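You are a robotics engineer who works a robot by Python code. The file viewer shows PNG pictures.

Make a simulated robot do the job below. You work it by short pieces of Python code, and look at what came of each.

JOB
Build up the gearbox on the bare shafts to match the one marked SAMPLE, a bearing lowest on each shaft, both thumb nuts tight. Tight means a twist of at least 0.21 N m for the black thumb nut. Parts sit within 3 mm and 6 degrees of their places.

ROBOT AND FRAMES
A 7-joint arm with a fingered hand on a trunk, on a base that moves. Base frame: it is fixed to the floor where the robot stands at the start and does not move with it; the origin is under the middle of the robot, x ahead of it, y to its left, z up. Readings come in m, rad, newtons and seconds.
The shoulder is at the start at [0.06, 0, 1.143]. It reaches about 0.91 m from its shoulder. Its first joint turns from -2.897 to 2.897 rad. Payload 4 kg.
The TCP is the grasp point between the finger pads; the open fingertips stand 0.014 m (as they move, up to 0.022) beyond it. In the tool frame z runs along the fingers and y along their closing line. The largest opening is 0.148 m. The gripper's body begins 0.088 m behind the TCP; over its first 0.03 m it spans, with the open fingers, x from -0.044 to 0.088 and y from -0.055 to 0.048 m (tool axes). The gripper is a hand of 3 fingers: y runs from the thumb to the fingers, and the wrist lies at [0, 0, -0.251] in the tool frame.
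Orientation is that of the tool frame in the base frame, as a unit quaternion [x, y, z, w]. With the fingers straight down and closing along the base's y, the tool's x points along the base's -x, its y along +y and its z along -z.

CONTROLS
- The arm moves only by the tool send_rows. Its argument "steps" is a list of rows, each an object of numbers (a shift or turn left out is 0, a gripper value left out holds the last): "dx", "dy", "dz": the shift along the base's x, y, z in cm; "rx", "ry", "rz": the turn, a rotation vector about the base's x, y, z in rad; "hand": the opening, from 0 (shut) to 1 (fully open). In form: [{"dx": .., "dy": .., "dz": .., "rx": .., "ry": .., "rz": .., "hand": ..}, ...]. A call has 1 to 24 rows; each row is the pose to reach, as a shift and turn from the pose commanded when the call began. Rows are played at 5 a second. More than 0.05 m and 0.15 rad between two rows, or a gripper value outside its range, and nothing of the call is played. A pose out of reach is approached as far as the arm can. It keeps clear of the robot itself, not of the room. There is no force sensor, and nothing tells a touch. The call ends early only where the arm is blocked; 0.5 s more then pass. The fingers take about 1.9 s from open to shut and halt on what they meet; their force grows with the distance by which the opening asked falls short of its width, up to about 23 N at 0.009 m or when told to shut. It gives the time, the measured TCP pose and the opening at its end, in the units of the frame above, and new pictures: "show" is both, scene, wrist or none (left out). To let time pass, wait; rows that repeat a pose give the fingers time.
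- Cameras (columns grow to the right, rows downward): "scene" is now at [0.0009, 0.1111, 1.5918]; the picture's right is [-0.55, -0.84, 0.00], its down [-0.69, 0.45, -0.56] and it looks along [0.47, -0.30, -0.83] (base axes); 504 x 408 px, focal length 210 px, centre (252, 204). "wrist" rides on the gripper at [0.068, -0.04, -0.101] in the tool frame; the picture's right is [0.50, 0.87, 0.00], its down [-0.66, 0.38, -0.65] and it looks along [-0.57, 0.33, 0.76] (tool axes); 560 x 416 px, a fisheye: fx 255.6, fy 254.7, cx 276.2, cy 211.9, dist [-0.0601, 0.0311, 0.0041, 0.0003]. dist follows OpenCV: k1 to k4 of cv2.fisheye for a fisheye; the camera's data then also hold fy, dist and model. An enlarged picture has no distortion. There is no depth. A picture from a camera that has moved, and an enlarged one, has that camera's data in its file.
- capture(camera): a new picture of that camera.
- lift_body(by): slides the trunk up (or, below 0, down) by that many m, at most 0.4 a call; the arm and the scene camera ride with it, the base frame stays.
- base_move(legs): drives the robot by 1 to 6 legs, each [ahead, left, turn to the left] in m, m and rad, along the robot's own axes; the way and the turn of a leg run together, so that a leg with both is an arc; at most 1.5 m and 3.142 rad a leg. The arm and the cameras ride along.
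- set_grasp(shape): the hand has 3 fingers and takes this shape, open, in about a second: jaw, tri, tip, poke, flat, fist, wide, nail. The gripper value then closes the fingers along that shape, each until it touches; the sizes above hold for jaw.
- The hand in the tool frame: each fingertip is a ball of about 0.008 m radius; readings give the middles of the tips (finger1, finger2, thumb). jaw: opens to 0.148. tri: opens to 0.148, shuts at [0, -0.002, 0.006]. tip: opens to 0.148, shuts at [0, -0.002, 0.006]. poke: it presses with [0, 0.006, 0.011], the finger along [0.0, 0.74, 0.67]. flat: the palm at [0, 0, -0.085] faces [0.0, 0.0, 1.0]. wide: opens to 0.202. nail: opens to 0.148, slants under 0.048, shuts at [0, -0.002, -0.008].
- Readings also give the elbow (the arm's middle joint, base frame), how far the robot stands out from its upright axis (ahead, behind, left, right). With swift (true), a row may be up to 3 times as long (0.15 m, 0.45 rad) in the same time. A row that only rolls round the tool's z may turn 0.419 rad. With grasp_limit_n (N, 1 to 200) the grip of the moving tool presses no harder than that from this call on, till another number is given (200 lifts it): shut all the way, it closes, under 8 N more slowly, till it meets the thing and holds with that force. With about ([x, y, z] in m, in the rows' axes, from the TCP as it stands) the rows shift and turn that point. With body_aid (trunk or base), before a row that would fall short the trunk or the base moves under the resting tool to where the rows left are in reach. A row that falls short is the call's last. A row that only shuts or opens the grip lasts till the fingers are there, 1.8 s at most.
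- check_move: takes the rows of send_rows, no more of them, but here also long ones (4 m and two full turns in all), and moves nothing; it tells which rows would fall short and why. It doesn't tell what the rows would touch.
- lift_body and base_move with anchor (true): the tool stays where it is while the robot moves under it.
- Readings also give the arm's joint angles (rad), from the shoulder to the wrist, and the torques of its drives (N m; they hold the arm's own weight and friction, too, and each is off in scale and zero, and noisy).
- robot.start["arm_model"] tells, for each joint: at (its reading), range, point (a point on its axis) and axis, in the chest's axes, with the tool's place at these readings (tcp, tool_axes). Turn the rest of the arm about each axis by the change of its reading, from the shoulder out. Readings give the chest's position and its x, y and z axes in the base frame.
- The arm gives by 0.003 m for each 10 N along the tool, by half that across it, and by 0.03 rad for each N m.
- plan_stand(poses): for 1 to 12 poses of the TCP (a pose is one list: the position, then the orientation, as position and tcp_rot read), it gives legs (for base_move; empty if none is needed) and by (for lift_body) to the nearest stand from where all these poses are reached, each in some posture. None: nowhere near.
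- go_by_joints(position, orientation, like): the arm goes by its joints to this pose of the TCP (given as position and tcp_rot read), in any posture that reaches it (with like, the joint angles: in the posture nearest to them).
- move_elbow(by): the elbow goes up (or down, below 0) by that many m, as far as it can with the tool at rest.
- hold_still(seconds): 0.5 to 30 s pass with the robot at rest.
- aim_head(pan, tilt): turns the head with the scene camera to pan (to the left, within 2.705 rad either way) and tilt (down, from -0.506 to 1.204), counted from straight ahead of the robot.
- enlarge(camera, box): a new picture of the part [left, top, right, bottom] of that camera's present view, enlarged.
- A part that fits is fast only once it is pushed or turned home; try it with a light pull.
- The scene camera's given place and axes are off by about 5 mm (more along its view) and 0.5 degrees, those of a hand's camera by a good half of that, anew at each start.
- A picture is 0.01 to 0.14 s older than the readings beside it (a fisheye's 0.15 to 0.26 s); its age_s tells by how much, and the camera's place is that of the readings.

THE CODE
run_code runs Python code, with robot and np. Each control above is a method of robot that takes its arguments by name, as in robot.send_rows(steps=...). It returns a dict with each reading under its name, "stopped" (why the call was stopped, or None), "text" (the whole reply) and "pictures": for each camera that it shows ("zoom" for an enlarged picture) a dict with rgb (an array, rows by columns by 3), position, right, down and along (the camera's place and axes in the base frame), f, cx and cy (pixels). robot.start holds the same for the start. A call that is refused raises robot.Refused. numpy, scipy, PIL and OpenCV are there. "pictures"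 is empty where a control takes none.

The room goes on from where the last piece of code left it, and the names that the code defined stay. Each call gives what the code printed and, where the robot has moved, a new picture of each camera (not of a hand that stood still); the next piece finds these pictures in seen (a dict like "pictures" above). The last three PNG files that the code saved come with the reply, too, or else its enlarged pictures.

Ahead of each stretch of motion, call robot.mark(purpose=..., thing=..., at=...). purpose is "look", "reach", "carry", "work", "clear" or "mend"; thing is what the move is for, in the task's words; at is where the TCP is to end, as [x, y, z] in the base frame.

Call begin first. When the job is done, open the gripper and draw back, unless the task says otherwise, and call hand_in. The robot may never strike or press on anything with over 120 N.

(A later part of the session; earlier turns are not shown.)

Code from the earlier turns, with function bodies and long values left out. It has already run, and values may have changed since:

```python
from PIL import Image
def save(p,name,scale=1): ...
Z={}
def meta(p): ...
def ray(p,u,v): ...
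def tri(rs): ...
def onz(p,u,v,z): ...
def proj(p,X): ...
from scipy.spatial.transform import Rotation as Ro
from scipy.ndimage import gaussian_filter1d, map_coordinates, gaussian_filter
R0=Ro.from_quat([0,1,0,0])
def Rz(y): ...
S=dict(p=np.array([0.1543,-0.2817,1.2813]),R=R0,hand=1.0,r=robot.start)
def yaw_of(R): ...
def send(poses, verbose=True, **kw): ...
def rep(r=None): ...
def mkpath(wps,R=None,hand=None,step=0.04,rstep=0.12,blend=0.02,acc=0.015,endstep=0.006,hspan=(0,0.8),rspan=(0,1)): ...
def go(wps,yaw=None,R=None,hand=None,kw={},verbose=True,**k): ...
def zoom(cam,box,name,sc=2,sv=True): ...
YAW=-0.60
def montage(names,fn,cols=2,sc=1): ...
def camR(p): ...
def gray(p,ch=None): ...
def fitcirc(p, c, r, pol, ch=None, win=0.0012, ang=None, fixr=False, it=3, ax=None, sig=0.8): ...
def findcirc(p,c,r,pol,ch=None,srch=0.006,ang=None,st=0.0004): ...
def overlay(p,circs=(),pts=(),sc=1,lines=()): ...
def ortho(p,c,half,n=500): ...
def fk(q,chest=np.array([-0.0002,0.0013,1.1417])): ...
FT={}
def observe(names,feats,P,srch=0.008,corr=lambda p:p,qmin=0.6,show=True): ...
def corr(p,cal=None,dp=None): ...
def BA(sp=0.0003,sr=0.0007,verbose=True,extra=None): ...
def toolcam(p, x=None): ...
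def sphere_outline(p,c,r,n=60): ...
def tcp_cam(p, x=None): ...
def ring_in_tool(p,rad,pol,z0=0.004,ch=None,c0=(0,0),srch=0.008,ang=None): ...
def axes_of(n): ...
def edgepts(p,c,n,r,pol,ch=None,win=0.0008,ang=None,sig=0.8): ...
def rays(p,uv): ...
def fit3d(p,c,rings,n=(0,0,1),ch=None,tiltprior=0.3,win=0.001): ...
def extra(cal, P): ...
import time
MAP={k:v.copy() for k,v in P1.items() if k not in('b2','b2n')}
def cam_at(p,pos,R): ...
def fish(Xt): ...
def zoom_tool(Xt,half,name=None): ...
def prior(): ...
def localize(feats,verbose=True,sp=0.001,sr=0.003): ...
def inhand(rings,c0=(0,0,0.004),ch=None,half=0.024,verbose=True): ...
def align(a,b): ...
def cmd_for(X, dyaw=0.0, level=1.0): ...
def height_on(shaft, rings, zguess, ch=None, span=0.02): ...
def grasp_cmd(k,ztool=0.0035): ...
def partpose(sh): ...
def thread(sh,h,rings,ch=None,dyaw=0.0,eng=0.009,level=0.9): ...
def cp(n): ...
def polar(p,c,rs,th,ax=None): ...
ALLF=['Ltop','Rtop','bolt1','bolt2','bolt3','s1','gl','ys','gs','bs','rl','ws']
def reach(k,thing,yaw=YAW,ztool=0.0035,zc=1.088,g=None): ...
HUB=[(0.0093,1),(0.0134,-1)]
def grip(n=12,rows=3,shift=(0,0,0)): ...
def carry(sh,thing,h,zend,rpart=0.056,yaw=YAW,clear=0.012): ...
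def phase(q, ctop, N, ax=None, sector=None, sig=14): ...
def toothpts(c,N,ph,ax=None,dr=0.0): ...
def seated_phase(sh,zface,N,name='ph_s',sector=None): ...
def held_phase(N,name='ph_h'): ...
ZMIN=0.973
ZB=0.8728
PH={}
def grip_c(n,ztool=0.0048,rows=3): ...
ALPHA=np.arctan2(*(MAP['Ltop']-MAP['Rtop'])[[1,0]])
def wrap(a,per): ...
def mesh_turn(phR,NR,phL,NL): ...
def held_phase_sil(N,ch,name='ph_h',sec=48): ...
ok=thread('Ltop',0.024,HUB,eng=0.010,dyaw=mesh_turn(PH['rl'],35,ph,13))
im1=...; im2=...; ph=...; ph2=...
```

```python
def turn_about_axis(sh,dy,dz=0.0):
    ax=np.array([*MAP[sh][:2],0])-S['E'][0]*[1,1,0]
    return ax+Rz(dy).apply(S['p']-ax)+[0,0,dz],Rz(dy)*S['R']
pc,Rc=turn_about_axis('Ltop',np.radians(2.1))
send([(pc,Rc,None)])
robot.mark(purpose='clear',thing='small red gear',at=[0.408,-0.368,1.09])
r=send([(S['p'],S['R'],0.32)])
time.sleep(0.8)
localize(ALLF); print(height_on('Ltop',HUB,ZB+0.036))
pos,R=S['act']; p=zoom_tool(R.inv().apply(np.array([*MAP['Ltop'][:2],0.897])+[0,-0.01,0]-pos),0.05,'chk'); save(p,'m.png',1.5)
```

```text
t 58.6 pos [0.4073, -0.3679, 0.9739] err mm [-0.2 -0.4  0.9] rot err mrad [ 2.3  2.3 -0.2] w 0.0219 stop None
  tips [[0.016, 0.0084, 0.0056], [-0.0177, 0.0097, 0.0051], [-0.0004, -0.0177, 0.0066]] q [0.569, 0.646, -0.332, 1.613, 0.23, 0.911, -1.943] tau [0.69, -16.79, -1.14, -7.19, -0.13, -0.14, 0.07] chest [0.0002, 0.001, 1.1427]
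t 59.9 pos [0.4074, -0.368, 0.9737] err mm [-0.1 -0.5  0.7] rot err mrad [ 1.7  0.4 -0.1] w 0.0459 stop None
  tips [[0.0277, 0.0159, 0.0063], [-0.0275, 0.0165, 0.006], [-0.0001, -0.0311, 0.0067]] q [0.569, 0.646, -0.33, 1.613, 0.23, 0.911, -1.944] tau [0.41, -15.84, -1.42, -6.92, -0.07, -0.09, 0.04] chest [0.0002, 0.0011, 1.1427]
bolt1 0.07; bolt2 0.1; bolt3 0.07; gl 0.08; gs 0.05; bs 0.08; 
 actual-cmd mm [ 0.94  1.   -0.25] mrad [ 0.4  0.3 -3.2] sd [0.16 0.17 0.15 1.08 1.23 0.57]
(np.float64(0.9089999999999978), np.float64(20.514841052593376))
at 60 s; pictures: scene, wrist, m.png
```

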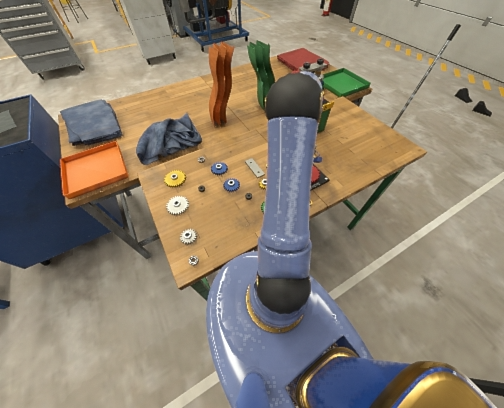

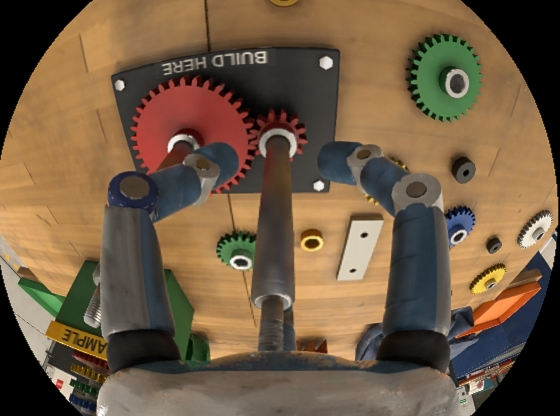

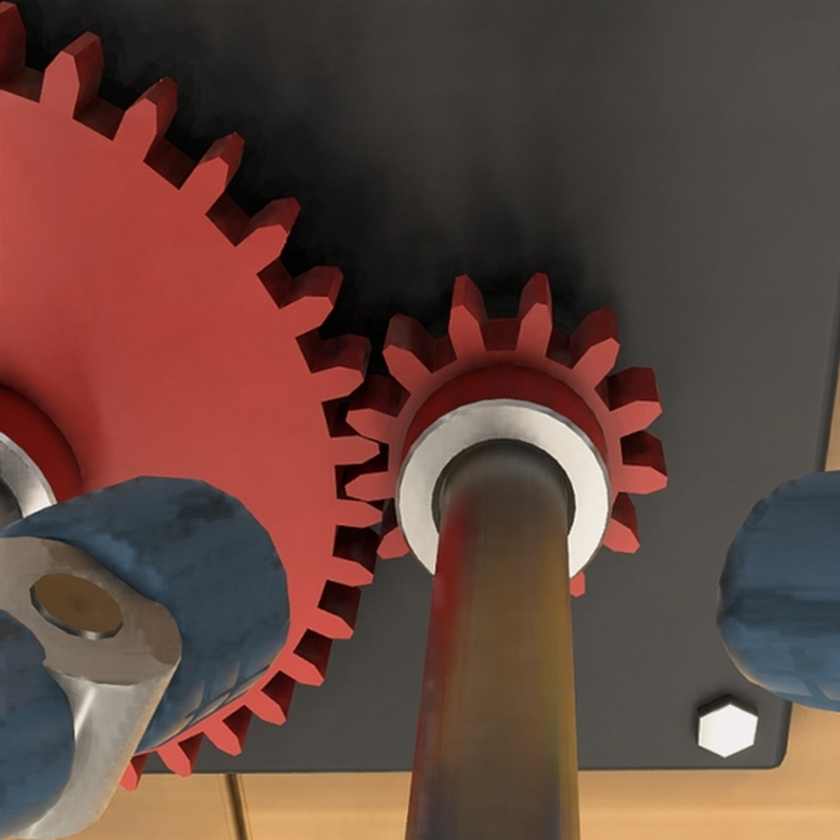

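```python
MAP.pop('rs',None)
def chk(wps,yaw=YAW,R=None):
    R=Rz(yaw)*R0 if R is None else R; rows=[]
    for w in wps:
        d=(np.array(w)-S['p'])*100; rv=(R*S['R'].inv()).as_rotvec()
        rows.append(dict(dx=d[0],dy=d[1],dz=d[2],rx=rv[0],ry=rv[1],rz=rv[2]))
    return robot.check_move(steps=rows)['text'].split('fingertips')[0].replace('\n',' | ')
for k in ['yl','bl','b3']:
    g=grasp_cmd(k,0.005); print(k,g.round(4),np.hypot(g[0]-0.06,g[1]).round(4),chk([[0.408,-0.368,1.096],[0.47,-0.28,1.096],[g[0],g[1],0.96],g]))
for dist in [0.65,0.655,0.66,0.665]:
    print(dist,chk([[0.408,-0.368,1.096],[0.47,-0.28,1.096],[0.06+dist,0,0.95],[0.06+dist,0,0.875]]))
# the platform's front, from the start pictures
```

```text
yl [0.728  0.0636 0.8861] 0.671 would fall short: row 3, 4 (row 3: the arm is stretched; short by 0.019 m and 0.0 rad; no clear posture reaches the last pose from here; it does with the base 0.1 m ahead and 0.0 to the left; it does with the tool turned by [0.052, -0.262, 0.0] rad about the base axes; with body_aid the robot looks for a place from which the rows are in reach) | 
bl [ 0.6725 -0.1347  0.8861] 0.6271 every row is in reach | 
b3 [ 0.7726 -0.0892  0.8739] 0.7182 would fall short: row 3, 4 (row 3: the arm is stretched; short by 0.087 m and 0.0 rad; no clear posture reaches the last pose from here; it does with the base 0.2 m ahead and 0.0 to the left; it does with the tool turned by [0.105, -0.506, 0.0] rad about the base axes; with body_aid the robot looks for a place from which the rows are in reach) | 
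0.65 every row is in reach | 
0.655 every row is in reach | 
0.66 every row is in reach | 
0.665 would fall short: row 3 (row 3: the arm is stretched; short by 0.007 m and 0.0 rad; another posture of the arm reaches the last pose; with body_aid the robot looks for a place from which the rows are in reach) |
at 60 s; pictures: scene, wrist
```

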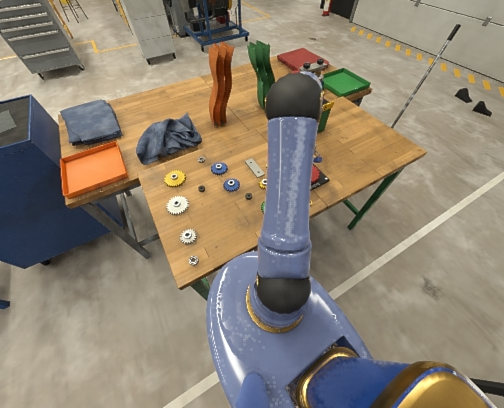

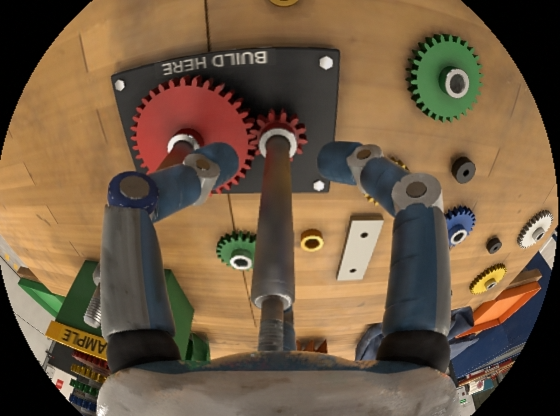

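```python
zt=0.8584
print('edge',onz(cp('w3'),1119/2,320/2,zt).round(3),onz(cp('w1'),705/2,83/2,zt).round(3),onz(cp('a3'),262/2,343/2,zt).round(3))
print('leg foot',onz(cp('a1'),378/2,790/2,0).round(3),'wheel',onz(cp('a1'),232/2,550/2,0.06).round(3))
for z in [0.90,0.93,0.96,0.98]:
    a=[onz(cp('a3'),u/2,v/2,z)[:2].round(3) for u,v in [(640,213),(550,202),(470,235),(400,320),(374,430)]]
    b=[onz(cp('a1'),u/2,v/2,z)[:2].round(3) for u,v in [(560,570),(490,700),(460,830),(480,960),(540,1020),(630,1042)]]
    print(z,'scene',a,'\n     wrist',b)
for z in [0.2,0.3,0.4]:
    print(z,[onz(cp('a1'),u/2,v/2,z)[:2].round(3) for u,v in [(280,680),(340,745),(420,778),(470,760)]])
im=Image.fromarray(Z['v1a']['rgb'])
r=robot.capture(camera='wrist')
print(robot.check_move(steps=[dict(dz=1)])['text'])
```

```text
edge [0.272 0.226 0.858] [ 0.236 -0.412  0.858] [0.275 0.233 0.858]
leg foot [0.318 0.18  0.   ] wheel [ 0.146 -0.244  0.06 ]
0.9 scene [array([ 0.18 , -0.092]), array([ 0.232, -0.032]), array([0.245, 0.042]), array([0.214, 0.125]), array([0.153, 0.179])] 
     wrist [array([ 0.027, -0.133]), array([ 0.093, -0.12 ]), array([ 0.16 , -0.081]), array([0.227, 0.001]), array([0.244, 0.083]), array([0.223, 0.164])]
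0.93 scene [array([ 0.173, -0.083]), array([ 0.222, -0.026]), array([0.234, 0.045]), array([0.205, 0.124]), array([0.146, 0.176])] 
     wrist [array([ 0.03 , -0.145]), array([ 0.092, -0.133]), array([ 0.156, -0.096]), array([ 0.219, -0.019]), array([0.234, 0.058]), array([0.214, 0.134])]
0.96 scene [array([ 0.165, -0.075]), array([ 0.212, -0.02 ]), array([0.223, 0.048]), array([0.196, 0.124]), array([0.14 , 0.173])] 
     wrist [array([ 0.034, -0.156]), array([ 0.092, -0.145]), array([ 0.151, -0.111]), array([ 0.21 , -0.039]), array([0.225, 0.033]), array([0.206, 0.104])]
0.98 scene [array([ 0.16 , -0.069]), array([ 0.205, -0.015]), array([0.216, 0.05 ]), array([0.19 , 0.123]), array([0.135, 0.171])] 
     wrist [array([ 0.037, -0.164]), array([ 0.092, -0.153]), array([ 0.148, -0.121]), array([ 0.204, -0.052]), array([0.218, 0.016]), array([0.2  , 0.084])]
0.2 [array([ 0.234, -0.113]), array([0.261, 0.015]), array([0.237, 0.153]), array([0.178, 0.202])]
0.3 [array([ 0.221, -0.13 ]), array([ 0.246, -0.013]), array([0.224, 0.113]), array([0.17 , 0.158])]
0.4 [array([ 0.209, -0.148]), array([ 0.231, -0.041]), array([0.212, 0.073]), array([0.162, 0.114])]
every row is in reach
fingertips at the last pose, as now bent (base frame): [[0.394, -0.338, 0.977], [0.44, -0.37, 0.978], [0.39, -0.393, 0.978]]
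at 60 s; pictures: scene, wrist
```

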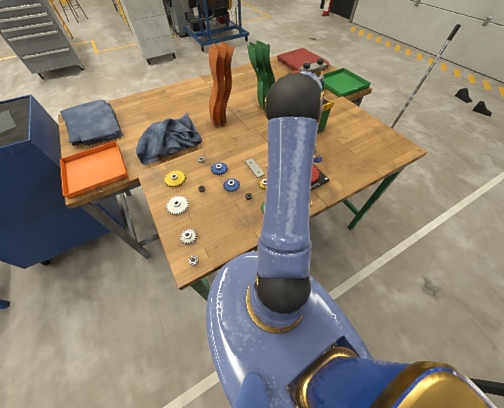

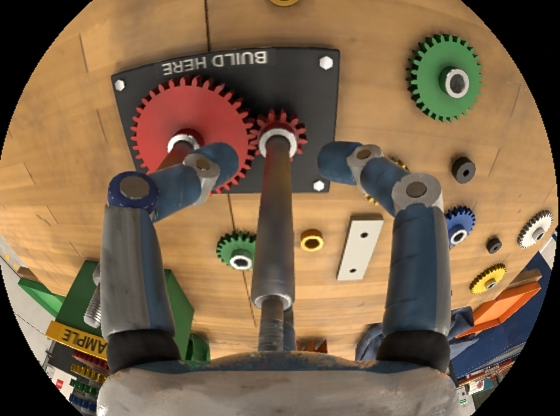

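```python
def chkp(poses):
    rows=[]
    for w,R in poses:
        d=(np.array(w)-S['p'])*100; rv=(R*S['R'].inv()).as_rotvec()
        rows.append(dict(dx=d[0],dy=d[1],dz=d[2],rx=rv[0],ry=rv[1],rz=rv[2]))
    return robot.check_move(steps=rows)['text'].replace('\n',' | ')
Rb=Rz(YAW)*R0
Rt=Ro.from_rotvec([0,1.25,0])*Rb
print(Rt.apply([0,0,1]))
for z in [0.96,0.90,0.86,0.82]:
    print(z,chkp([([0.45,-0.2,1.05],Rb),([0.42,0,z],Rb),([0.36,0,z],Rt)]+[([x,0,z],Rt) for x in np.arange(0.30,0.09,-0.01)])[:420])
```

```text
[-0.94898462  0.         -0.31532236]
0.96 would fall short: row 14, 15, 16, 17, 18, 19, 20, 21, 22, 23, 24 (row 14: the arm would meet the robot's body; short by 0.006 m and 0.0 rad; the last pose is in reach with the trunk moved by -0.3 m; with body_aid the robot looks for a place from which the rows are in reach) | fingertips at the last pose, as now bent (base frame): [[0.09, 0.029, 0.972], [0.105, -0.002, 0.928], [0.089, -0.025, 0.975]]
0.9 would fall short: row 14, 15, 16, 17, 18, 19, 20, 21, 22, 23, 24 (row 14: the arm would meet the robot's body; short by 0.006 m and 0.0 rad; the last pose is in reach with the trunk moved by -0.35 m; with body_aid the robot looks for a place from which the rows are in reach) | fingertips at the last pose, as now bent (base frame): [[0.09, 0.029, 0.912], [0.105, -0.002, 0.868], [0.089, -0.025, 0.915]]
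0.86 would fall short: row 16, 17, 18, 19, 20, 21, 22, 23, 24 (row 16: the arm would meet the robot's body; short by 0.004 m and 0.0 rad; the last pose is in reach with the trunk moved by -0.4 m; with body_aid the robot looks for a place from which the rows are in reach) | fingertips at the last pose, as now bent (base frame): [[0.09, 0.029, 0.872], [0.105, -0.002, 0.828], [0.089, -0.025, 0.875]]
0.82 would fall short: row 23, 24 (row 23: the arm would meet the robot's body; short by 0.006 m and 0.0 rad; the last pose is in reach with the trunk moved by -0.45 m; with body_aid the robot looks for a place from which the rows are in reach) | fingertips at the last pose, as now bent (base frame): [[0.09, 0.029, 0.832], [0.105, -0.002, 0.788], [0.089, -0.025, 0.835]]
at 60 s; pictures: scene, wrist
```

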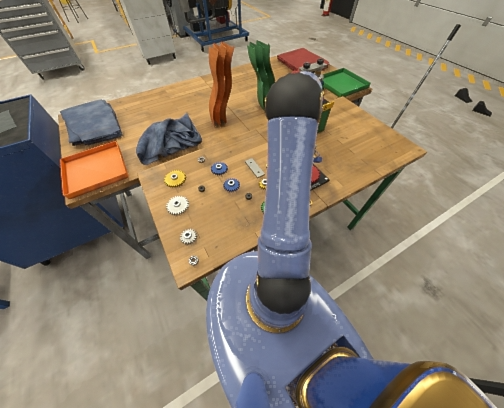

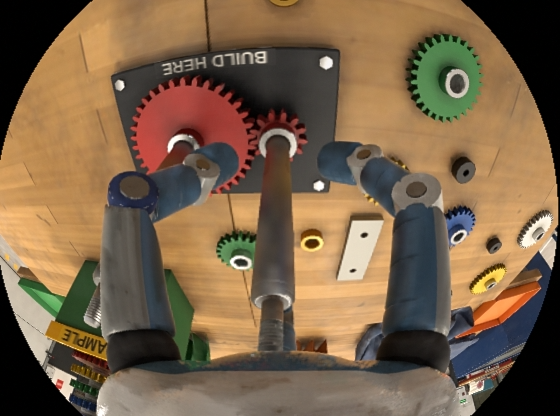

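```python
robot.mark(purpose='reach',thing='big yellow gear',at=grasp_cmd('yl',0.005).tolist())
p=S['p'].copy()
r=go([[p[0],p[1],1.098],[0.44,-0.20,1.10]],yaw=YAW,blend=0.012,endstep=0.01,acc=0.012,step=0.045,rspan=(0.4,1))
r0=S['r']
r=robot.base_move(legs=[[0.07,-0.05,0.0]]); print(r['text'])
```

```text
t 62.2 pos [0.4404, -0.2001, 1.1005] err mm [ 0.4 -0.1  0.5] rot err mrad [-5.7  1.8  3.3] w 0.0461 stop None
  tips [[0.0277, 0.0159, 0.0063], [-0.0275, 0.0165, 0.006], [-0.0001, -0.0311, 0.0067]] q [0.216, 0.271, -0.316, 1.761, 0.086, 1.122, -1.531] tau [0.82, -11.02, -0.2, -7.46, 0.02, -0.01, 0.01] chest [0.0002, 0.001, 1.1424]
t: 63.7
position: [0.509, -0.2497, 1.1006]
tcp_rot: [0.294, 0.956, -0.003, 0.0]
gripper_width: 0.0461
shape: jaw
fingertips: [[0.0277, 0.0159, 0.0063], [-0.0275, 0.0165, 0.006], [-0.0001, -0.0311, 0.0067]]
joint angles: [0.218, 0.271, -0.316, 1.761, 0.087, 1.124, -1.534]
joint torques: [0.37, -11.76, -0.49, -7.11, -0.08, -0.12, 0.08]
elbow: [0.2482, -0.0864, 1.4589]
trunk travel left (down, up): [-0.578, 0.012]
robot x, y, heading: [0.0717, -0.0513, 0.004]
stands out: [0.51, 0.337, 0.307, 0.307]
chest position: [0.07, -0.049, 1.1413]
chest axes: [[1.0, 0.0, 0.0002], [0.0, 1.0, -0.0002], [-0.0002, 0.0002, 1.0]]
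head pan, tilt: [-0.579, 0.979]
at 64 s; pictures: scene, wrist
```

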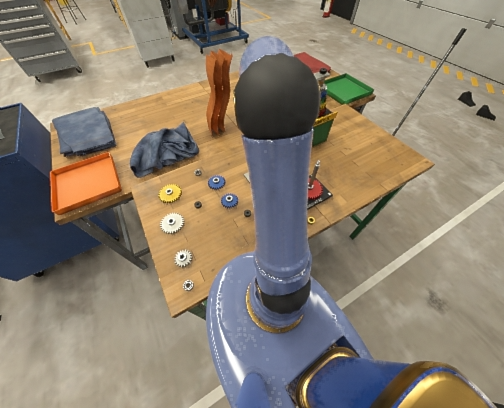

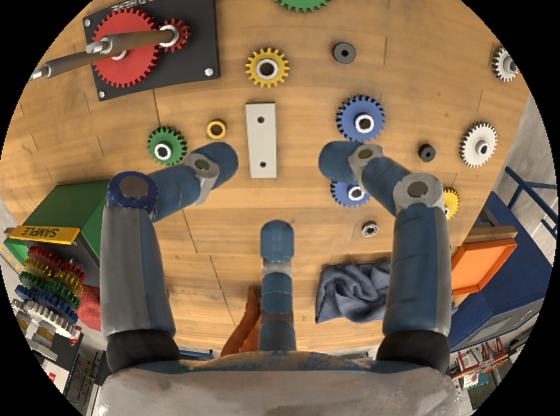

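```python
S['p']=S['p']+[0.07,-0.05,0]; S['r']=r
localize(['bolt3','ys','gs','s2','bs','wl','ws','b3','Ltop'],sp=0.003,sr=0.004)
pos,R=S['act']
ims=[];VIEW={}
for nm,X,half in [('pl',[0.587,-0.277,0.866],0.07),('n1',[0.462,-0.16,0.874],0.025),('n2',[0.605,-0.012,0.874],0.025)]:
    p=zoom_tool(R.inv().apply(np.array(X)-pos),half,'v_'+nm); VIEW[nm]=cam_at(p,pos,R); ims.append('v_'+nm)
montage(ims,'m.png',cols=3)
```

```text
bolt3 0.18; ys 0.04; gs 0.11; s2 0.05; bs 0.09; wl 0.14; b3 0.17; Ltop 0.08; 
 actual-cmd mm [ 0.17  1.34 -0.86] mrad [-4.5  2.4  0.4] sd [0.21 0.34 0.25 1.13 1.06 0.58]
at 64 s; pictures: m.png
```

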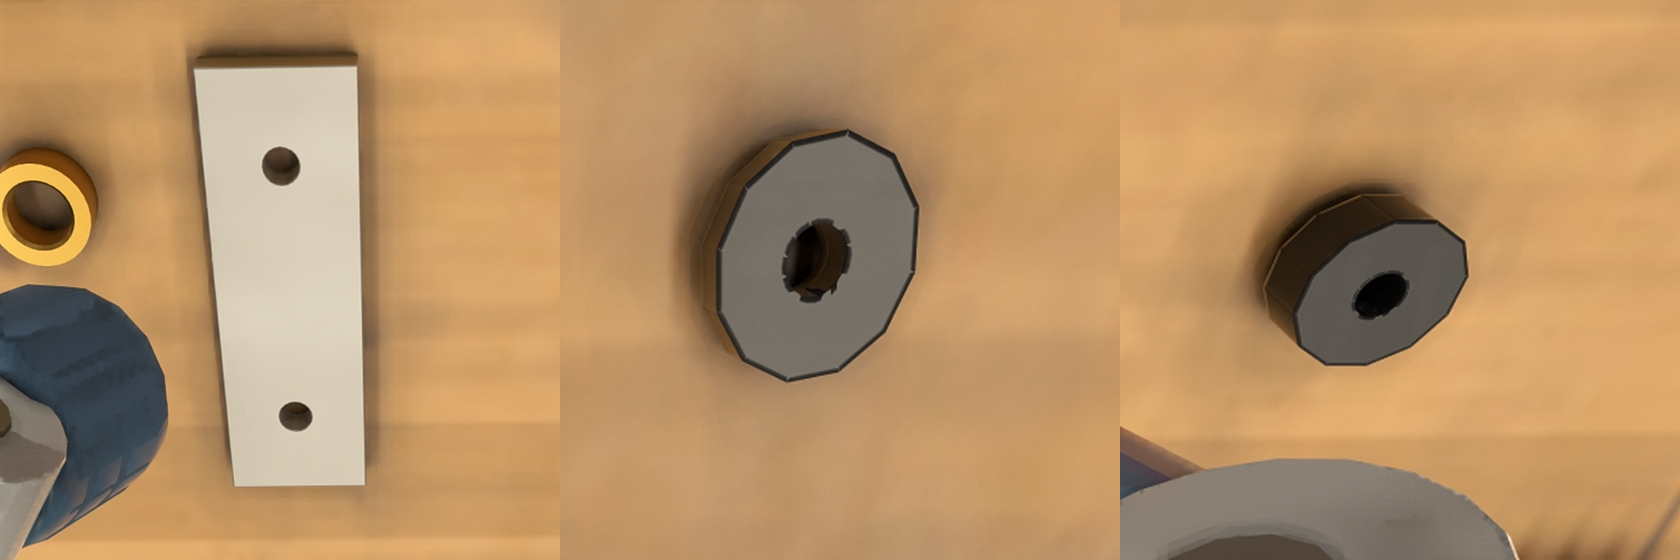

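```python
g=grasp_cmd('yl',0.0055)
r=go([[g[0]-0.02,g[1]-0.03,0.99],[g[0],g[1],0.945],g],blend=0.012,endstep=0.003,acc=0.012,step=0.045)
time.sleep(0.4); inhand(HUB); zoom_tool([0,0,0.016],0.06,'gearv'); montage(['inhand','gearv'],'m.png')
```

```text
t 66.9 pos [0.7262, 0.0642, 0.8877] err mm [-1.8  0.6  1.1] rot err mrad [-3.2  3.1  3.3] w 0.0463 stop None
  tips [[0.0277, 0.0159, 0.0063], [-0.0274, 0.0156, 0.0064], [-0.0001, -0.0311, 0.0067]] q [-0.258, 1.073, -0.14, 1.042, 0.14, 1.038, -0.855] tau [1.05, -19.18, -0.52, -6.22, -0.12, -0.23, 0.02] chest [0.0689, -0.0504, 1.1431]
in hand [-2.73 -0.84  6.22] tilt deg [-0.11  0.36] res 0.009 q 1.0
at 67 s; pictures: scene, wrist, m.png
```

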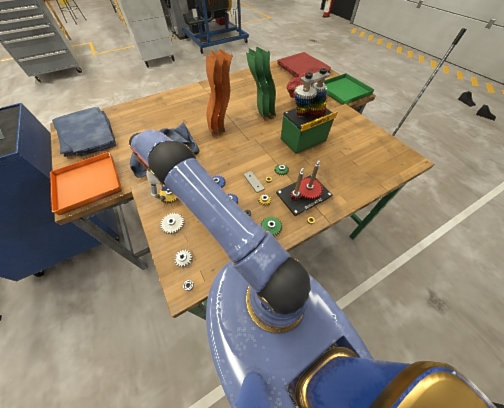

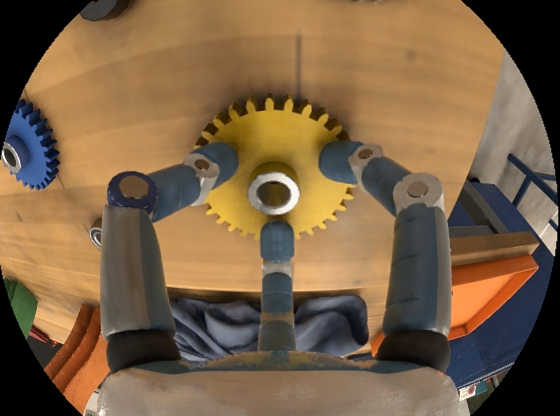

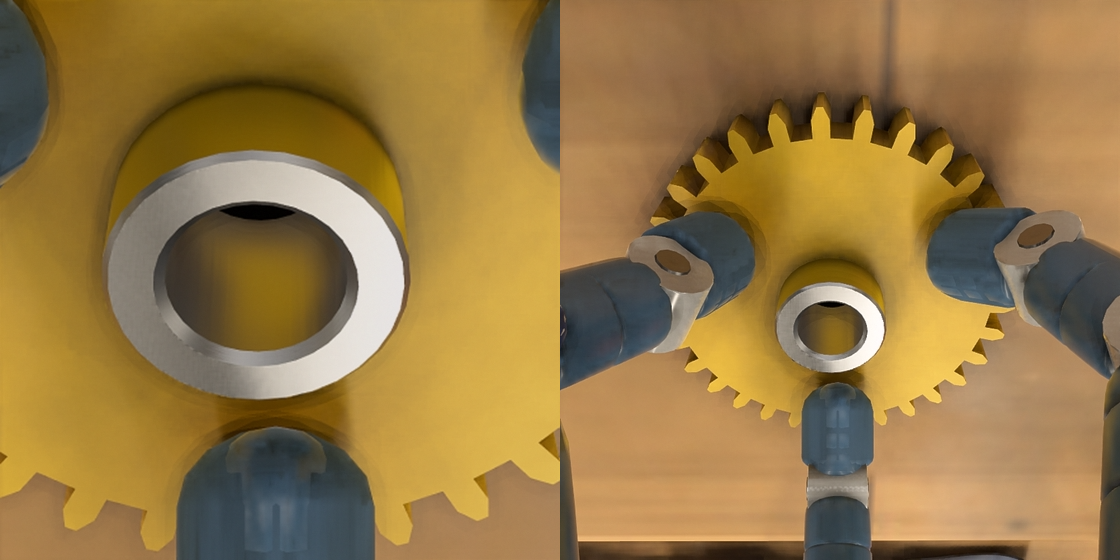

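```python
grip_c(16,ztool=0.0045); MAP.pop('yl',None)
carry('Rtop','big yellow gear',0.024,ZMIN)
localize(ALLF); inhand(HUB)
c,n=partpose('Rtop')
assert np.linalg.norm((c-MAP['Rtop'])[:2])<0.006 and S['c'][2]<0.008
ok=thread('Rtop',0.024,HUB,eng=0.010)
save(Z['inhand'],'m.png',1)
```

```text
t 68.1 pos [0.7286, 0.0625, 0.8881] err mm [-1.2  1.2  3.3] rot err mrad [-5.  -2.6  3.3] w 0.0233 stop None
  tips [[0.0181, 0.0102, 0.0061], [-0.018, 0.0107, 0.0062], [0.0002, -0.0197, 0.0068]] q [-0.253, 1.079, -0.14, 1.031, 0.14, 1.038, -0.859] tau [0.48, -16.06, -0.4, -4.49, -0.19, 0.13, 0.02] chest [0.0688, -0.0505, 1.1431]
t 72.7 pos [0.4045, -0.4405, 1.091] err mm [-0.4 -0.3  0.5] rot err mrad [-3.2  3.1  3.3] w 0.0213 stop None
  tips [[0.0175, 0.0086, 0.0063], [-0.0158, 0.009, 0.0049], [-0.0001, -0.0168, 0.0065]] q [0.674, 0.424, -0.375, 1.58, 0.161, 1.169, -2.056] tau [0.27, -16.71, -1.38, -8.79, -0.17, -0.14, 0.09] chest [0.0689, -0.0497, 1.1421]
Ltop 0.07; bolt1 0.09; bolt2 0.15; gl 0.08; ys 0.02; bs 0.02; 
 actual-cmd mm [-0.09  2.03  2.51] mrad [-2.2  1.3  1.9] sd [0.22 0.18 0.26 0.77 0.98 0.71]
in hand [2.13 0.96 4.53] tilt deg [-0.63  0.66] res 0.009 q 0.99
part top - axis mm [-1.61  3.02] z 1.0885 tilt [-0.82 -0.07]
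part top - axis mm [-1.61  3.02] z 1.0885 tilt [-0.82 -0.07]
t 74.3 pos [0.4061, -0.4423, 1.0454] err mm [-0.4  0.9  0.6] rot err mrad [-3.1  0.9  3.3] w 0.0209 stop None
  tips [[0.0179, 0.0094, 0.0059], [-0.0162, 0.0105, 0.0056], [-0.0004, -0.0163, 0.0063]] q [0.681, 0.487, -0.36, 1.632, 0.173, 1.058, -2.061] tau [0.51, -16.84, -1.76, -8.89, -0.21, -0.19, 0.08] chest [0.0688, -0.0497, 1.1421]
Rtop 0.06; bolt1 0.07; bolt2 0.17; gl 0.09; ys 0.04; bs 0.11; 
 actual-cmd mm [0.12 1.57 0.93] mrad [-5.8  1.3  0.9] sd [0.22 0.11 0.27 0.84 1.13 0.65]
in hand [1.99 1.17 4.71] tilt deg [0.59 0.45] res 0.01 q 0.99
part top - axis mm [ 0.45 -0.39] z 1.041 tilt [ 1.04 -0.31]
threaded True
at 74 s; pictures: scene, wrist, m.png
```

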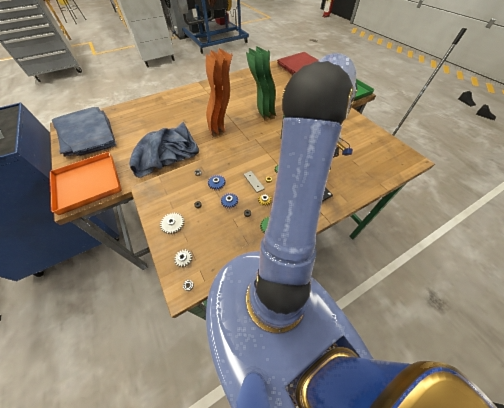

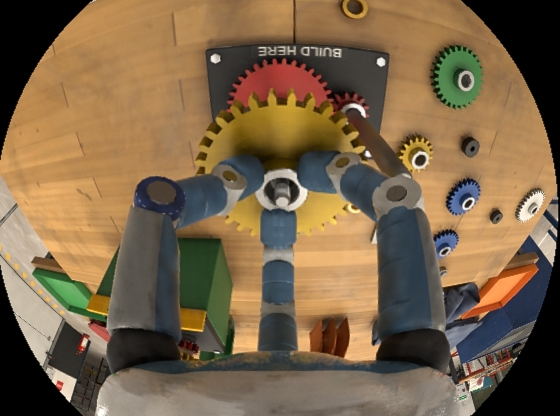

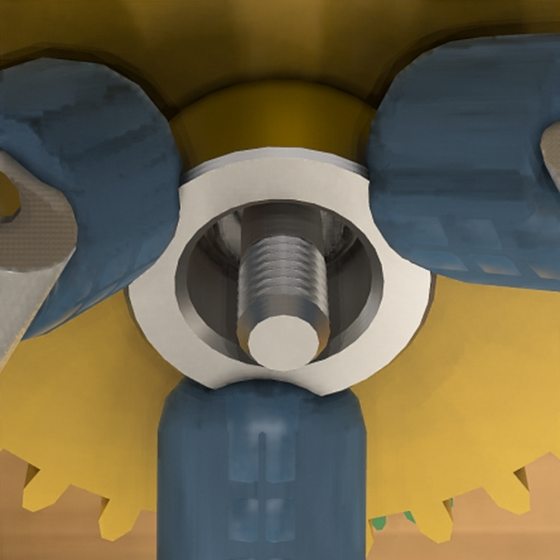

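```python
def lower(sh,ztop,dyaw=0.0,level=0.7,**k):
    pc,Rc=cmd_for([*MAP[sh][:2],ztop],dyaw=dyaw,level=level); pc[2]=max(pc[2],ZMIN)
    kk=dict(step=0.016,endstep=0.003,acc=0.006); kk.update(k)
    return go([pc],R=Rc,rspan=(0,0.7),**kk)
def release(sh,thing,hand=0.32):
    robot.mark(purpose='clear',thing=thing,at=[*MAP[sh][:2],1.095])
    r=send([(S['p'],S['R'],hand)]); time.sleep(0.8); localize(ALLF)
def ztop(level): return ZB+0.012+0.024*level
lower('Rtop',ztop(2)+0.001)
release('Rtop','big yellow gear')
h=height_on('Rtop',HUB,ztop(2)); print(h,ztop(2))
PH['yl'],im2=seated_phase('Rtop',ztop(2)-0.012,31)
assert abs(h[0]-ztop(2))<0.002
reach('ys','small yellow gear',ztool=0.0055)
inhand(HUB); zoom_tool([0,0,0.016],0.05,'gearv'); montage([im2,'gearv'],'m.png')
```

```text
t 75.9 pos [0.4057, -0.4423, 0.9722] err mm [-0.3  0.5 -0.8] rot err mrad [-5.4  7.3  3.4] w 0.0209 stop None
  tips [[0.0179, 0.0094, 0.0059], [-0.0162, 0.0105, 0.0056], [0.0001, -0.0157, 0.0056]] q [0.689, 0.588, -0.349, 1.723, 0.237, 0.867, -2.112] tau [0.6, -17.8, -2.03, -6.94, -0.4, 0.26, 0.07] chest [0.0689, -0.0504, 1.1414]
t 77.0 pos [0.4054, -0.4424, 0.9728] err mm [-0.6  0.4 -0.2] rot err mrad [-5.4  7.3  3.4] w 0.0469 stop None
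  tips [[0.0273, 0.0154, 0.0057], [-0.0277, 0.0159, 0.0067], [0.0001, -0.0323, 0.0057]] q [0.689, 0.586, -0.349, 1.724, 0.236, 0.867, -2.112] tau [0.3, -14.59, -1.23, -6.53, -0.07, -0.06, 0.05] chest [0.0684, -0.05, 1.1415]
bolt1 0.02; bolt2 0.06; ys 0.13; 
 actual-cmd mm [-1.29  1.41 -1.13] mrad [-2.9  5.1  1.3] sd [0.29 0.36 0.33 2.71 2.77 0.91]
(np.float64(0.9327999999999979), np.float64(10.794649398353808)) 0.9328000000000001
Rtop 31 phase deg -0.14 (23, 0.3922289366576047, 0.24411480048468193)
t 80.5 pos [0.4738, -0.2599, 0.8867] err mm [-0.5  0.5  0.1] rot err mrad [-5.7  1.8  5.2] w 0.0474 stop None
  tips [[0.0253, 0.0153, 0.0059], [-0.0277, 0.0159, 0.0067], [0.0001, -0.0323, 0.0057]] q [0.377, 0.59, -0.199, 2.059, 0.216, 0.51, -1.707] tau [0.73, -13.73, -0.4, -4.68, 0.02, -0.12, 0.03] chest [0.0687, -0.0497, 1.1426]
in hand [-2.1  -0.06  4.26] tilt deg [0.01 0.37] res 0.01 q 1.0
at 80 s; pictures: scene, wrist, m.png
```

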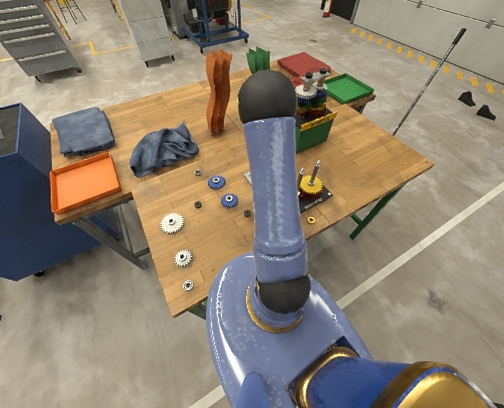

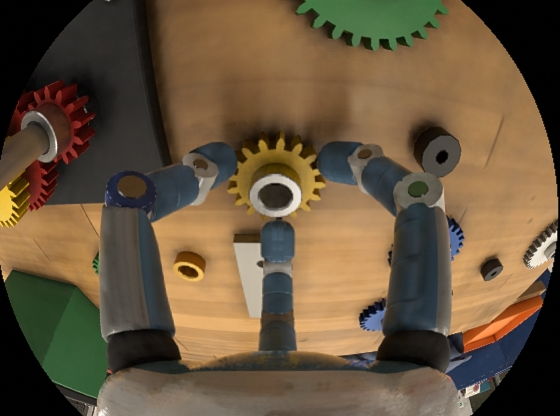

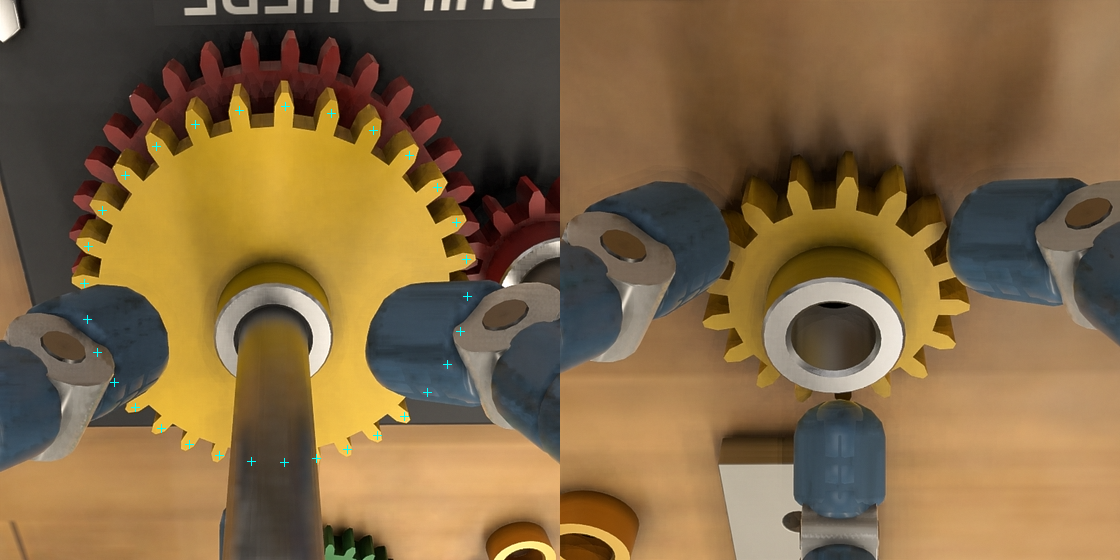

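```python
MAP['bolt4']=MAP['bolt1']+MAP['bolt3']-MAP['bolt2']; FT['bolt4']=FT['bolt1']
q=VIEW['pl']
for z in [0.8664,0.8684]:
    a=fitcirc(q,onz(q,281,166,z),0.0047,1,win=0.001);b=fitcirc(q,onz(q,296,416,z),0.0047,1,win=0.001); print(z,a,b,np.linalg.norm(a[0]-b[0]))
ALLF=['Ltop','Rtop','bolt1','bolt2','bolt3','bolt4','s1','s2','gl','gs','bs','ws','wl','bl']
grip_c(10); MAP.pop('ys',None)
carry('Ltop','small yellow gear',0.024,ZMIN,rpart=0.03)
localize(ALLF); inhand(HUB); partpose('Ltop')
ph,im1=held_phase(17); ph2,im2=seated_phase('Rtop',ztop(2)-0.012,31)
print('turn deg',np.degrees(mesh_turn(ph2,31,ph,17)))
montage([im1,im2],'m.png',sc=1.2)
```

```text
0.8664 (array([ 0.54920071, -0.27464931,  0.8664    ]), np.float64(0.0048686191081849075), 0.027518260157982248, 1.0) (array([ 0.62170484, -0.27863309,  0.8664    ]), np.float64(0.004844551401278729), 0.03153283152238148, 1.0) 0.07261348965471984
0.8684 (array([ 0.54849808, -0.27446012,  0.8684    ]), np.float64(0.004839525469800267), 0.02729513946092112, 1.0) (array([ 0.62056785, -0.2784201 ,  0.8684    ]), np.float64(0.00481555966337274), 0.031092924940356183, 1.0) 0.07217847814253586
t 81.8 pos [0.4758, -0.2614, 0.8868] err mm [-0.2  0.3 -0.3] rot err mrad [-6.3 -0.1  3.3] w 0.0288 stop None
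  tips [[0.02, 0.0111, 0.0048], [-0.018, 0.0109, 0.005], [-0.0003, -0.0199, 0.0046]] q [0.377, 0.593, -0.199, 2.053, 0.216, 0.511, -1.707] tau [0.25, -13.59, -0.31, -4.93, 0.0, 0.06, 0.05] chest [0.0688, -0.0498, 1.1426]
t 84.7 pos [0.408, -0.3671, 1.0897] err mm [-0.8  1.2 -0.8] rot err mrad [-5.7  1.8  3.3] w 0.0273 stop None
  tips [[0.0184, 0.01, 0.003], [-0.015, 0.0088, 0.0036], [0.0001, -0.0172, 0.0055]] q [0.541, 0.264, -0.36, 1.806, 0.099, 1.086, -1.911] tau [0.19, -11.74, -0.58, -7.74, -0.15, -0.15, 0.07] chest [0.0688, -0.0499, 1.1426]
Rtop 0.07; bolt1 0.14; bolt2 0.04; gl 0.03; 
 actual-cmd mm [ 0.21  2.07 -0.23] mrad [-3.9  2.3  0.4] sd [0.31 0.33 0.34 1.51 1.58 1.  ]
in hand [3.15 0.19 3.74] tilt deg [ 0.19 -0.41] res 0.009 q 0.99
part top - axis mm [-2.6   2.99] z 1.0866 tilt [0.51 0.46]
held 17 phase deg 1.42 (9, 2.805416381802896, 0.10318859647699602)
Rtop 31 phase deg -0.46 (29, 0.07145810716846672, 0.26521099478528165)
turn deg -9.444018545812199
at 85 s; pictures: scene, wrist, m.png
```

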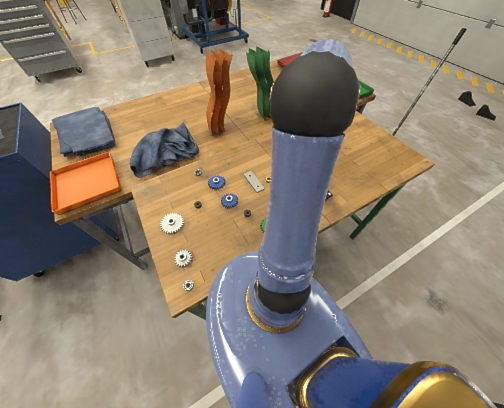

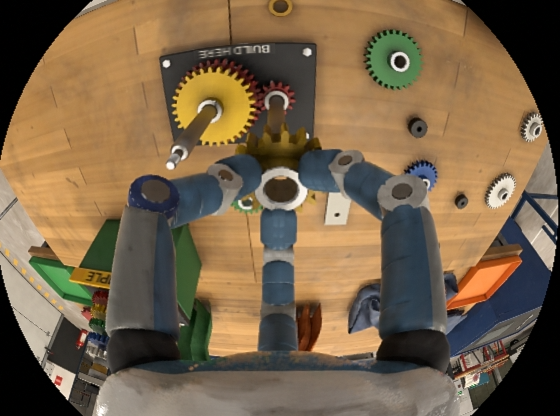

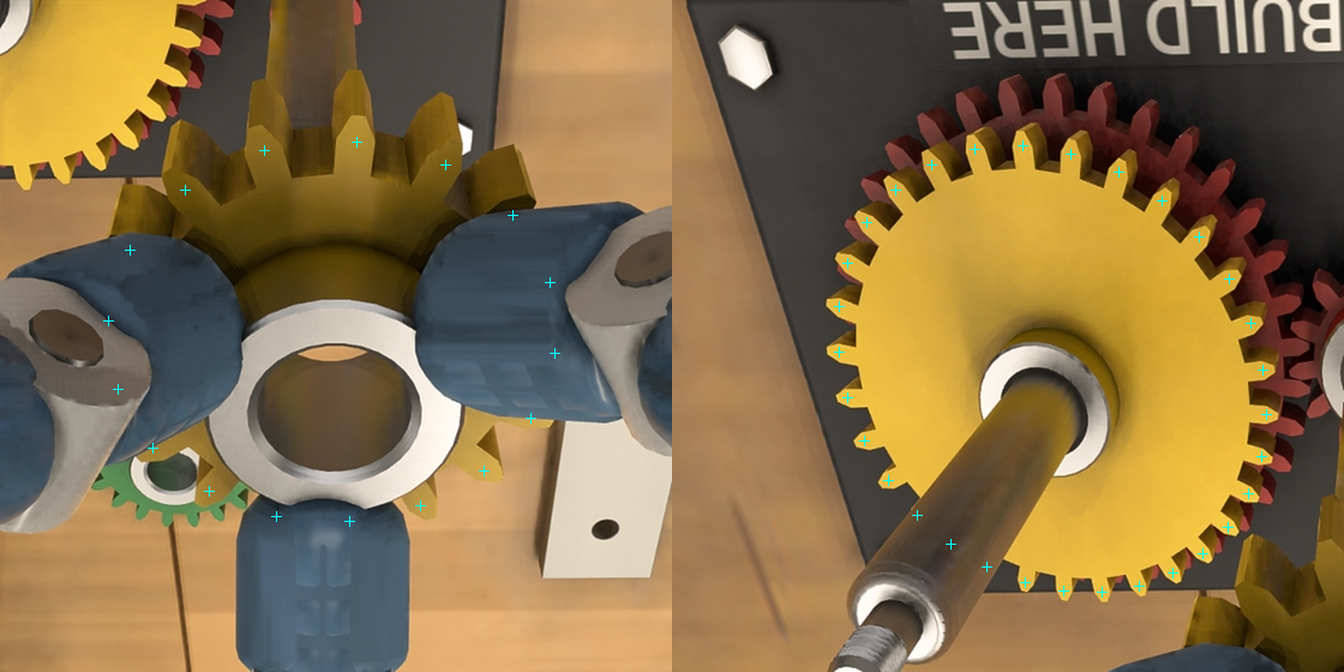

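```python
def phase_edge(q,c,N,ax=None,hw=0.00175,sector=None):
    ex,ey=(np.array([1.,0,0]),np.array([0,1.,0])) if ax is None else ax
    a=np.stack([gaussian_filter(np.asarray(q['rgb'])[...,k].astype(float),0.8) for k in range(3)],-1); H,W=a.shape[:2]
    rp=0.0015*N; dr=np.array([-3,-2.4,-1.8,-1.2,-0.6,0,0.8,1.4,2.0])*1e-3
    w=np.interp(dr,[-0.004,0.0001,0.0028],[hw,hw,0.0006])
    phs=np.linspace(0,2*np.pi/N,120,endpoint=False); t=phs[:,None]+np.arange(N)[None]*2*np.pi/N
    er=np.cos(t)[...,None]*ex+np.sin(t)[...,None]*ey; et=-np.sin(t)[...,None]*ex+np.cos(t)[...,None]*ey
    def smp(off):
        X=c+er[:,:,None,:]*(rp+dr)[None,None,:,None]+et[:,:,None,:]*off[None,None,:,None]; uv=proj(q,X)
        return np.stack([map_coordinates(a[...,k],[uv[...,1]-.5,uv[...,0]-.5],order=1,mode='nearest') for k in range(3)],-1)
    e=0.0003; sc=0
    mid=smp(0*w)
    for s in(-1,1):
        i,o=smp(s*(w-e)),smp(s*(w+e))
        sc=sc+np.sqrt(np.linalg.norm(i-o,axis=-1))-np.sqrt(np.linalg.norm(i-mid,axis=-1))
    sc=sc.mean(2)
    if sector is not None: sc=sc*(((np.degrees(t)-sector[0])%360)<=(sector[1]-sector[0]))
    tot=gaussian_filter1d(sc.sum(1),1.5,mode='wrap'); j=tot.argmax()
    return wrap(phs[j],2*np.pi/N),round(float(tot[j]),1),round(float(np.sort(tot)[60]),1)
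def held_phase2(N,name='ph_h'):
    pos,R=S['act']; p=zoom_tool(S['c']+S['n']*0.012,0.0015*N+0.008,name); q=cam_at(p,pos,R)
    c=pos+R.apply(S['c']+S['n']*0.012); ax=axes_of(-R.apply(S['n']))
    out=phase_edge(q,c,N,ax); print('held',N,'edge phase deg',round(np.degrees(out[0]),2),out[1:])
    return out[0],overlay(q,pts=toothpts(c,N,out[0],ax))
def seated_phase2(sh,zface,N,name='ph_s'):
    pos,R=S['act']; c=np.array([*MAP[sh][:2],zface]); p=zoom_tool(R.inv().apply(c-pos),0.0015*N+0.010,name); q=cam_at(p,pos,R)
    out=phase_edge(q,c,N); o2=phase(q,c,N); print(sh,N,'edge phase deg',round(np.degrees(out[0]),2),out[1:],'fourier',round(np.degrees(o2[0]),2),o2[1:3])
    return out[0],overlay(q,pts=toothpts(c,N,out[0]))
ph,im1=held_phase2(17); ph2,im2=seated_phase2('Rtop',ztop(2)-0.012,31); PH['yl']=ph2
dy=mesh_turn(ph2,31,ph,17); print('turn',np.degrees(dy))
ok=thread('Ltop',0.024,HUB,eng=0.010,dyaw=dy)
if ok:
    ph,_=held_phase2(17); dy=mesh_turn(PH['yl'],31,ph,17); print('turn',np.degrees(dy))
    lower('Ltop',ztop(2)+0.001,dyaw=dy)
    time.sleep(0.3); localize(ALLF); inhand(HUB,c0=S['c']); partpose('Ltop')
    ph,im1=held_phase2(17); ph2,im2=seated_phase2('Rtop',ztop(2)-0.012,31); print('turn',np.degrees(mesh_turn(ph2,31,ph,17)))
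montage([im1,im2],'m.png',sc=1.2)
```

```text
held 17 edge phase deg 1.94 (45.5, -52.1)
Rtop 31 edge phase deg -0.48 (401.6, -185.9) fourier -0.45 (29, 0.0580949457635637)
turn -9.909837518840286
part top - axis mm [-2.6   2.99] z 1.0866 tilt [0.51 0.46]
t 86.4 pos [0.4102, -0.3708, 1.0464] err mm [-0.8  0.9 -0.4] rot err mrad [-5.8  4.1 -0.3] w 0.0276 stop None
  tips [[0.0184, 0.01, 0.003], [-0.015, 0.0088, 0.0036], [-0.0003, -0.0182, 0.0037]] q [0.506, 0.34, -0.421, 1.859, 0.171, 0.974, -1.803] tau [0.6, -12.69, -1.27, -7.2, -0.37, -0.15, 0.11] chest [0.0689, -0.0498, 1.1429]
Ltop 0.03; bolt1 0.04; bolt2 0.07; gl 0.02; bs 0.09; 
 actual-cmd mm [-0.28  1.71  0.12] mrad [-4.9  3.4  2.8] sd [0.2  0.12 0.23 0.79 1.12 0.68]
in hand [2.99 0.41 3.39] tilt deg [-0.35  0.66] res 0.012 q 0.98
part top - axis mm [-0.23 -0.32] z 1.0435 tilt [-1.  -0.3]
threaded True
held 17 edge phase deg -9.35 (41.4, -60.3)
turn 1.3842801282185575
t 88.3 pos [0.4097, -0.3703, 0.9727] err mm [-1.6  1.  -0.3] rot err mrad [-0.1  1.9  3.4] w 0.0277 stop None
  tips [[0.0165, 0.0098, 0.0032], [-0.0163, 0.0082, 0.0047], [-0.0001, -0.0186, 0.0049]] q [0.546, 0.468, -0.37, 1.932, 0.229, 0.787, -1.866] tau [0.7, -12.93, -1.3, -6.23, -0.2, 0.31, 0.04] chest [0.069, -0.05, 1.1429]
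bolt1 0.05; bolt2 0.03; s2 0.08; gl 0.03; bs 0.13; 
 actual-cmd mm [-0.58  1.81 -1.48] mrad [ 1.1  3.1 -1.3] sd [0.17 0.2  0.16 1.27 1.37 0.58]
in hand [2.39 0.27 3.72] tilt deg [0.02 1.05] res 0.008 q 0.97
part top - axis mm [ 0.05 -0.39] z 0.9678 tilt [-0.31 -0.98]
held 17 edge phase deg -7.94 (25.8, -46.7)
Rtop 31 edge phase deg -0.48 (182.6, -113.1) fourier -0.53 (17, 0.05214957184410677)
turn -0.02748457766379147
at 88 s; pictures: scene, wrist, m.png
```

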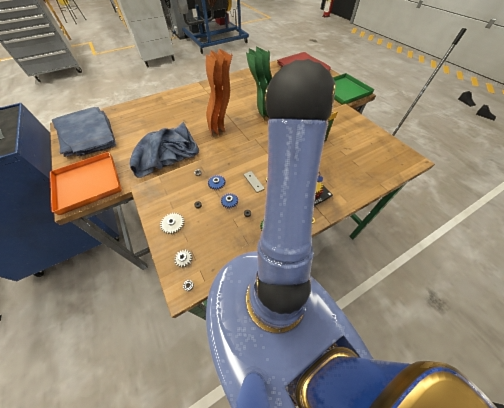

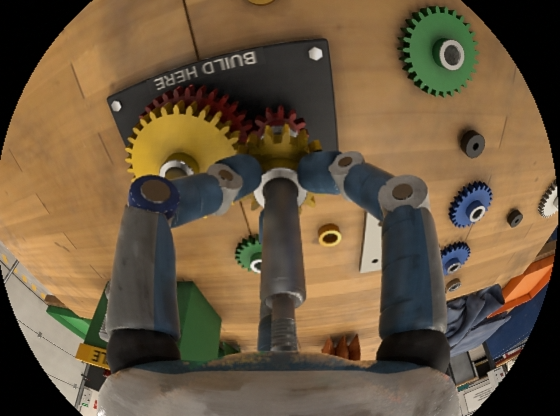

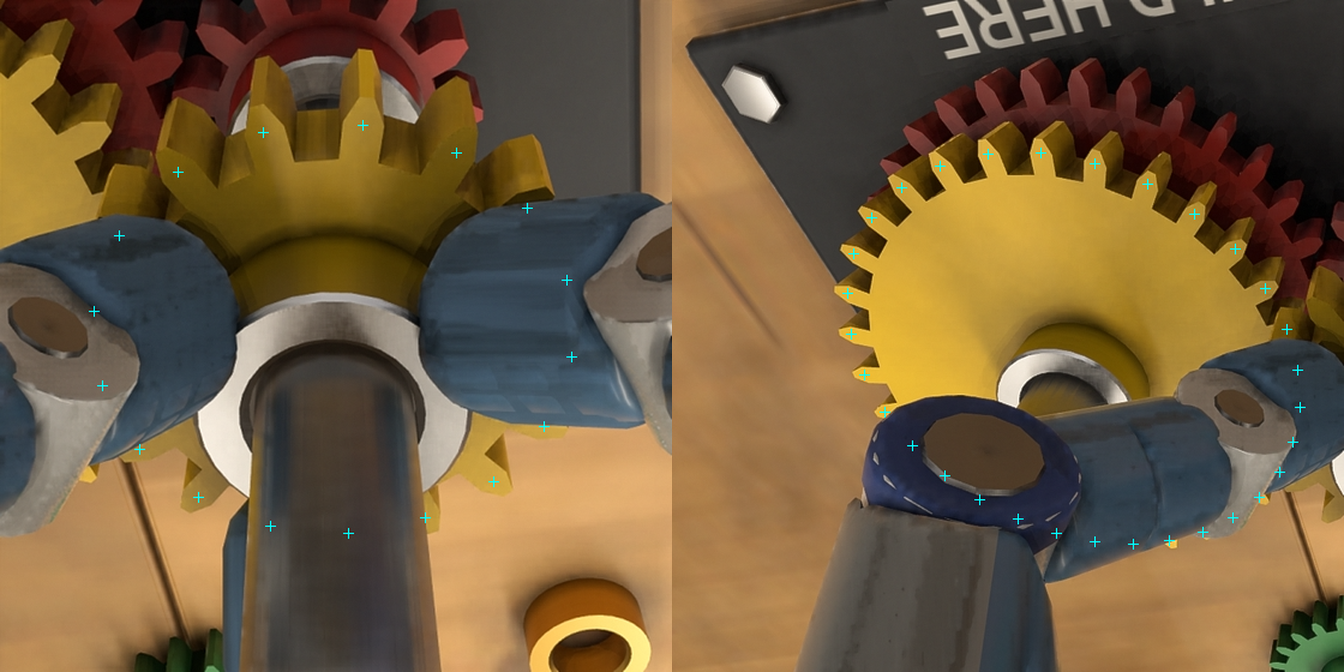

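```python
release('Ltop','small yellow gear')
h=height_on('Ltop',HUB,ztop(2)); print(h,ztop(2))
def meshview(z):
    pos,R=S['act']; p=zoom_tool(R.inv().apply(np.array([*MAP['Ltop'][:2],z])+[0,-0.015,0]-pos),0.055,'chk'); save(p,'m.png',1.3)
meshview(ztop(2)-0.012)
```

```text
t 89.4 pos [0.4094, -0.3706, 0.9742] err mm [-1.9  0.7  1.2] rot err mrad [-0.1  1.9  3.4] w 0.0463 stop None
  tips [[0.0266, 0.0148, 0.0048], [-0.0267, 0.0158, 0.0058], [0.0001, -0.0305, 0.0056]] q [0.546, 0.468, -0.37, 1.93, 0.227, 0.791, -1.866] tau [0.24, -12.75, -1.03, -6.21, -0.08, -0.07, 0.05] chest [0.0687, -0.0498, 1.143]
bolt1 0.2; bolt2 0.07; bolt4 0.67; s2 0.23; gl 0.05; bs 0.2; 
 actual-cmd mm [-0.56  1.52 -0.87] mrad [ 3.   3.9 -1.4] sd [0.17 0.2  0.15 1.2  1.42 0.57]
(np.float64(0.9325999999999979), np.float64(10.380636541893514)) 0.9328000000000001
at 89 s; pictures: scene, wrist, m.png
```

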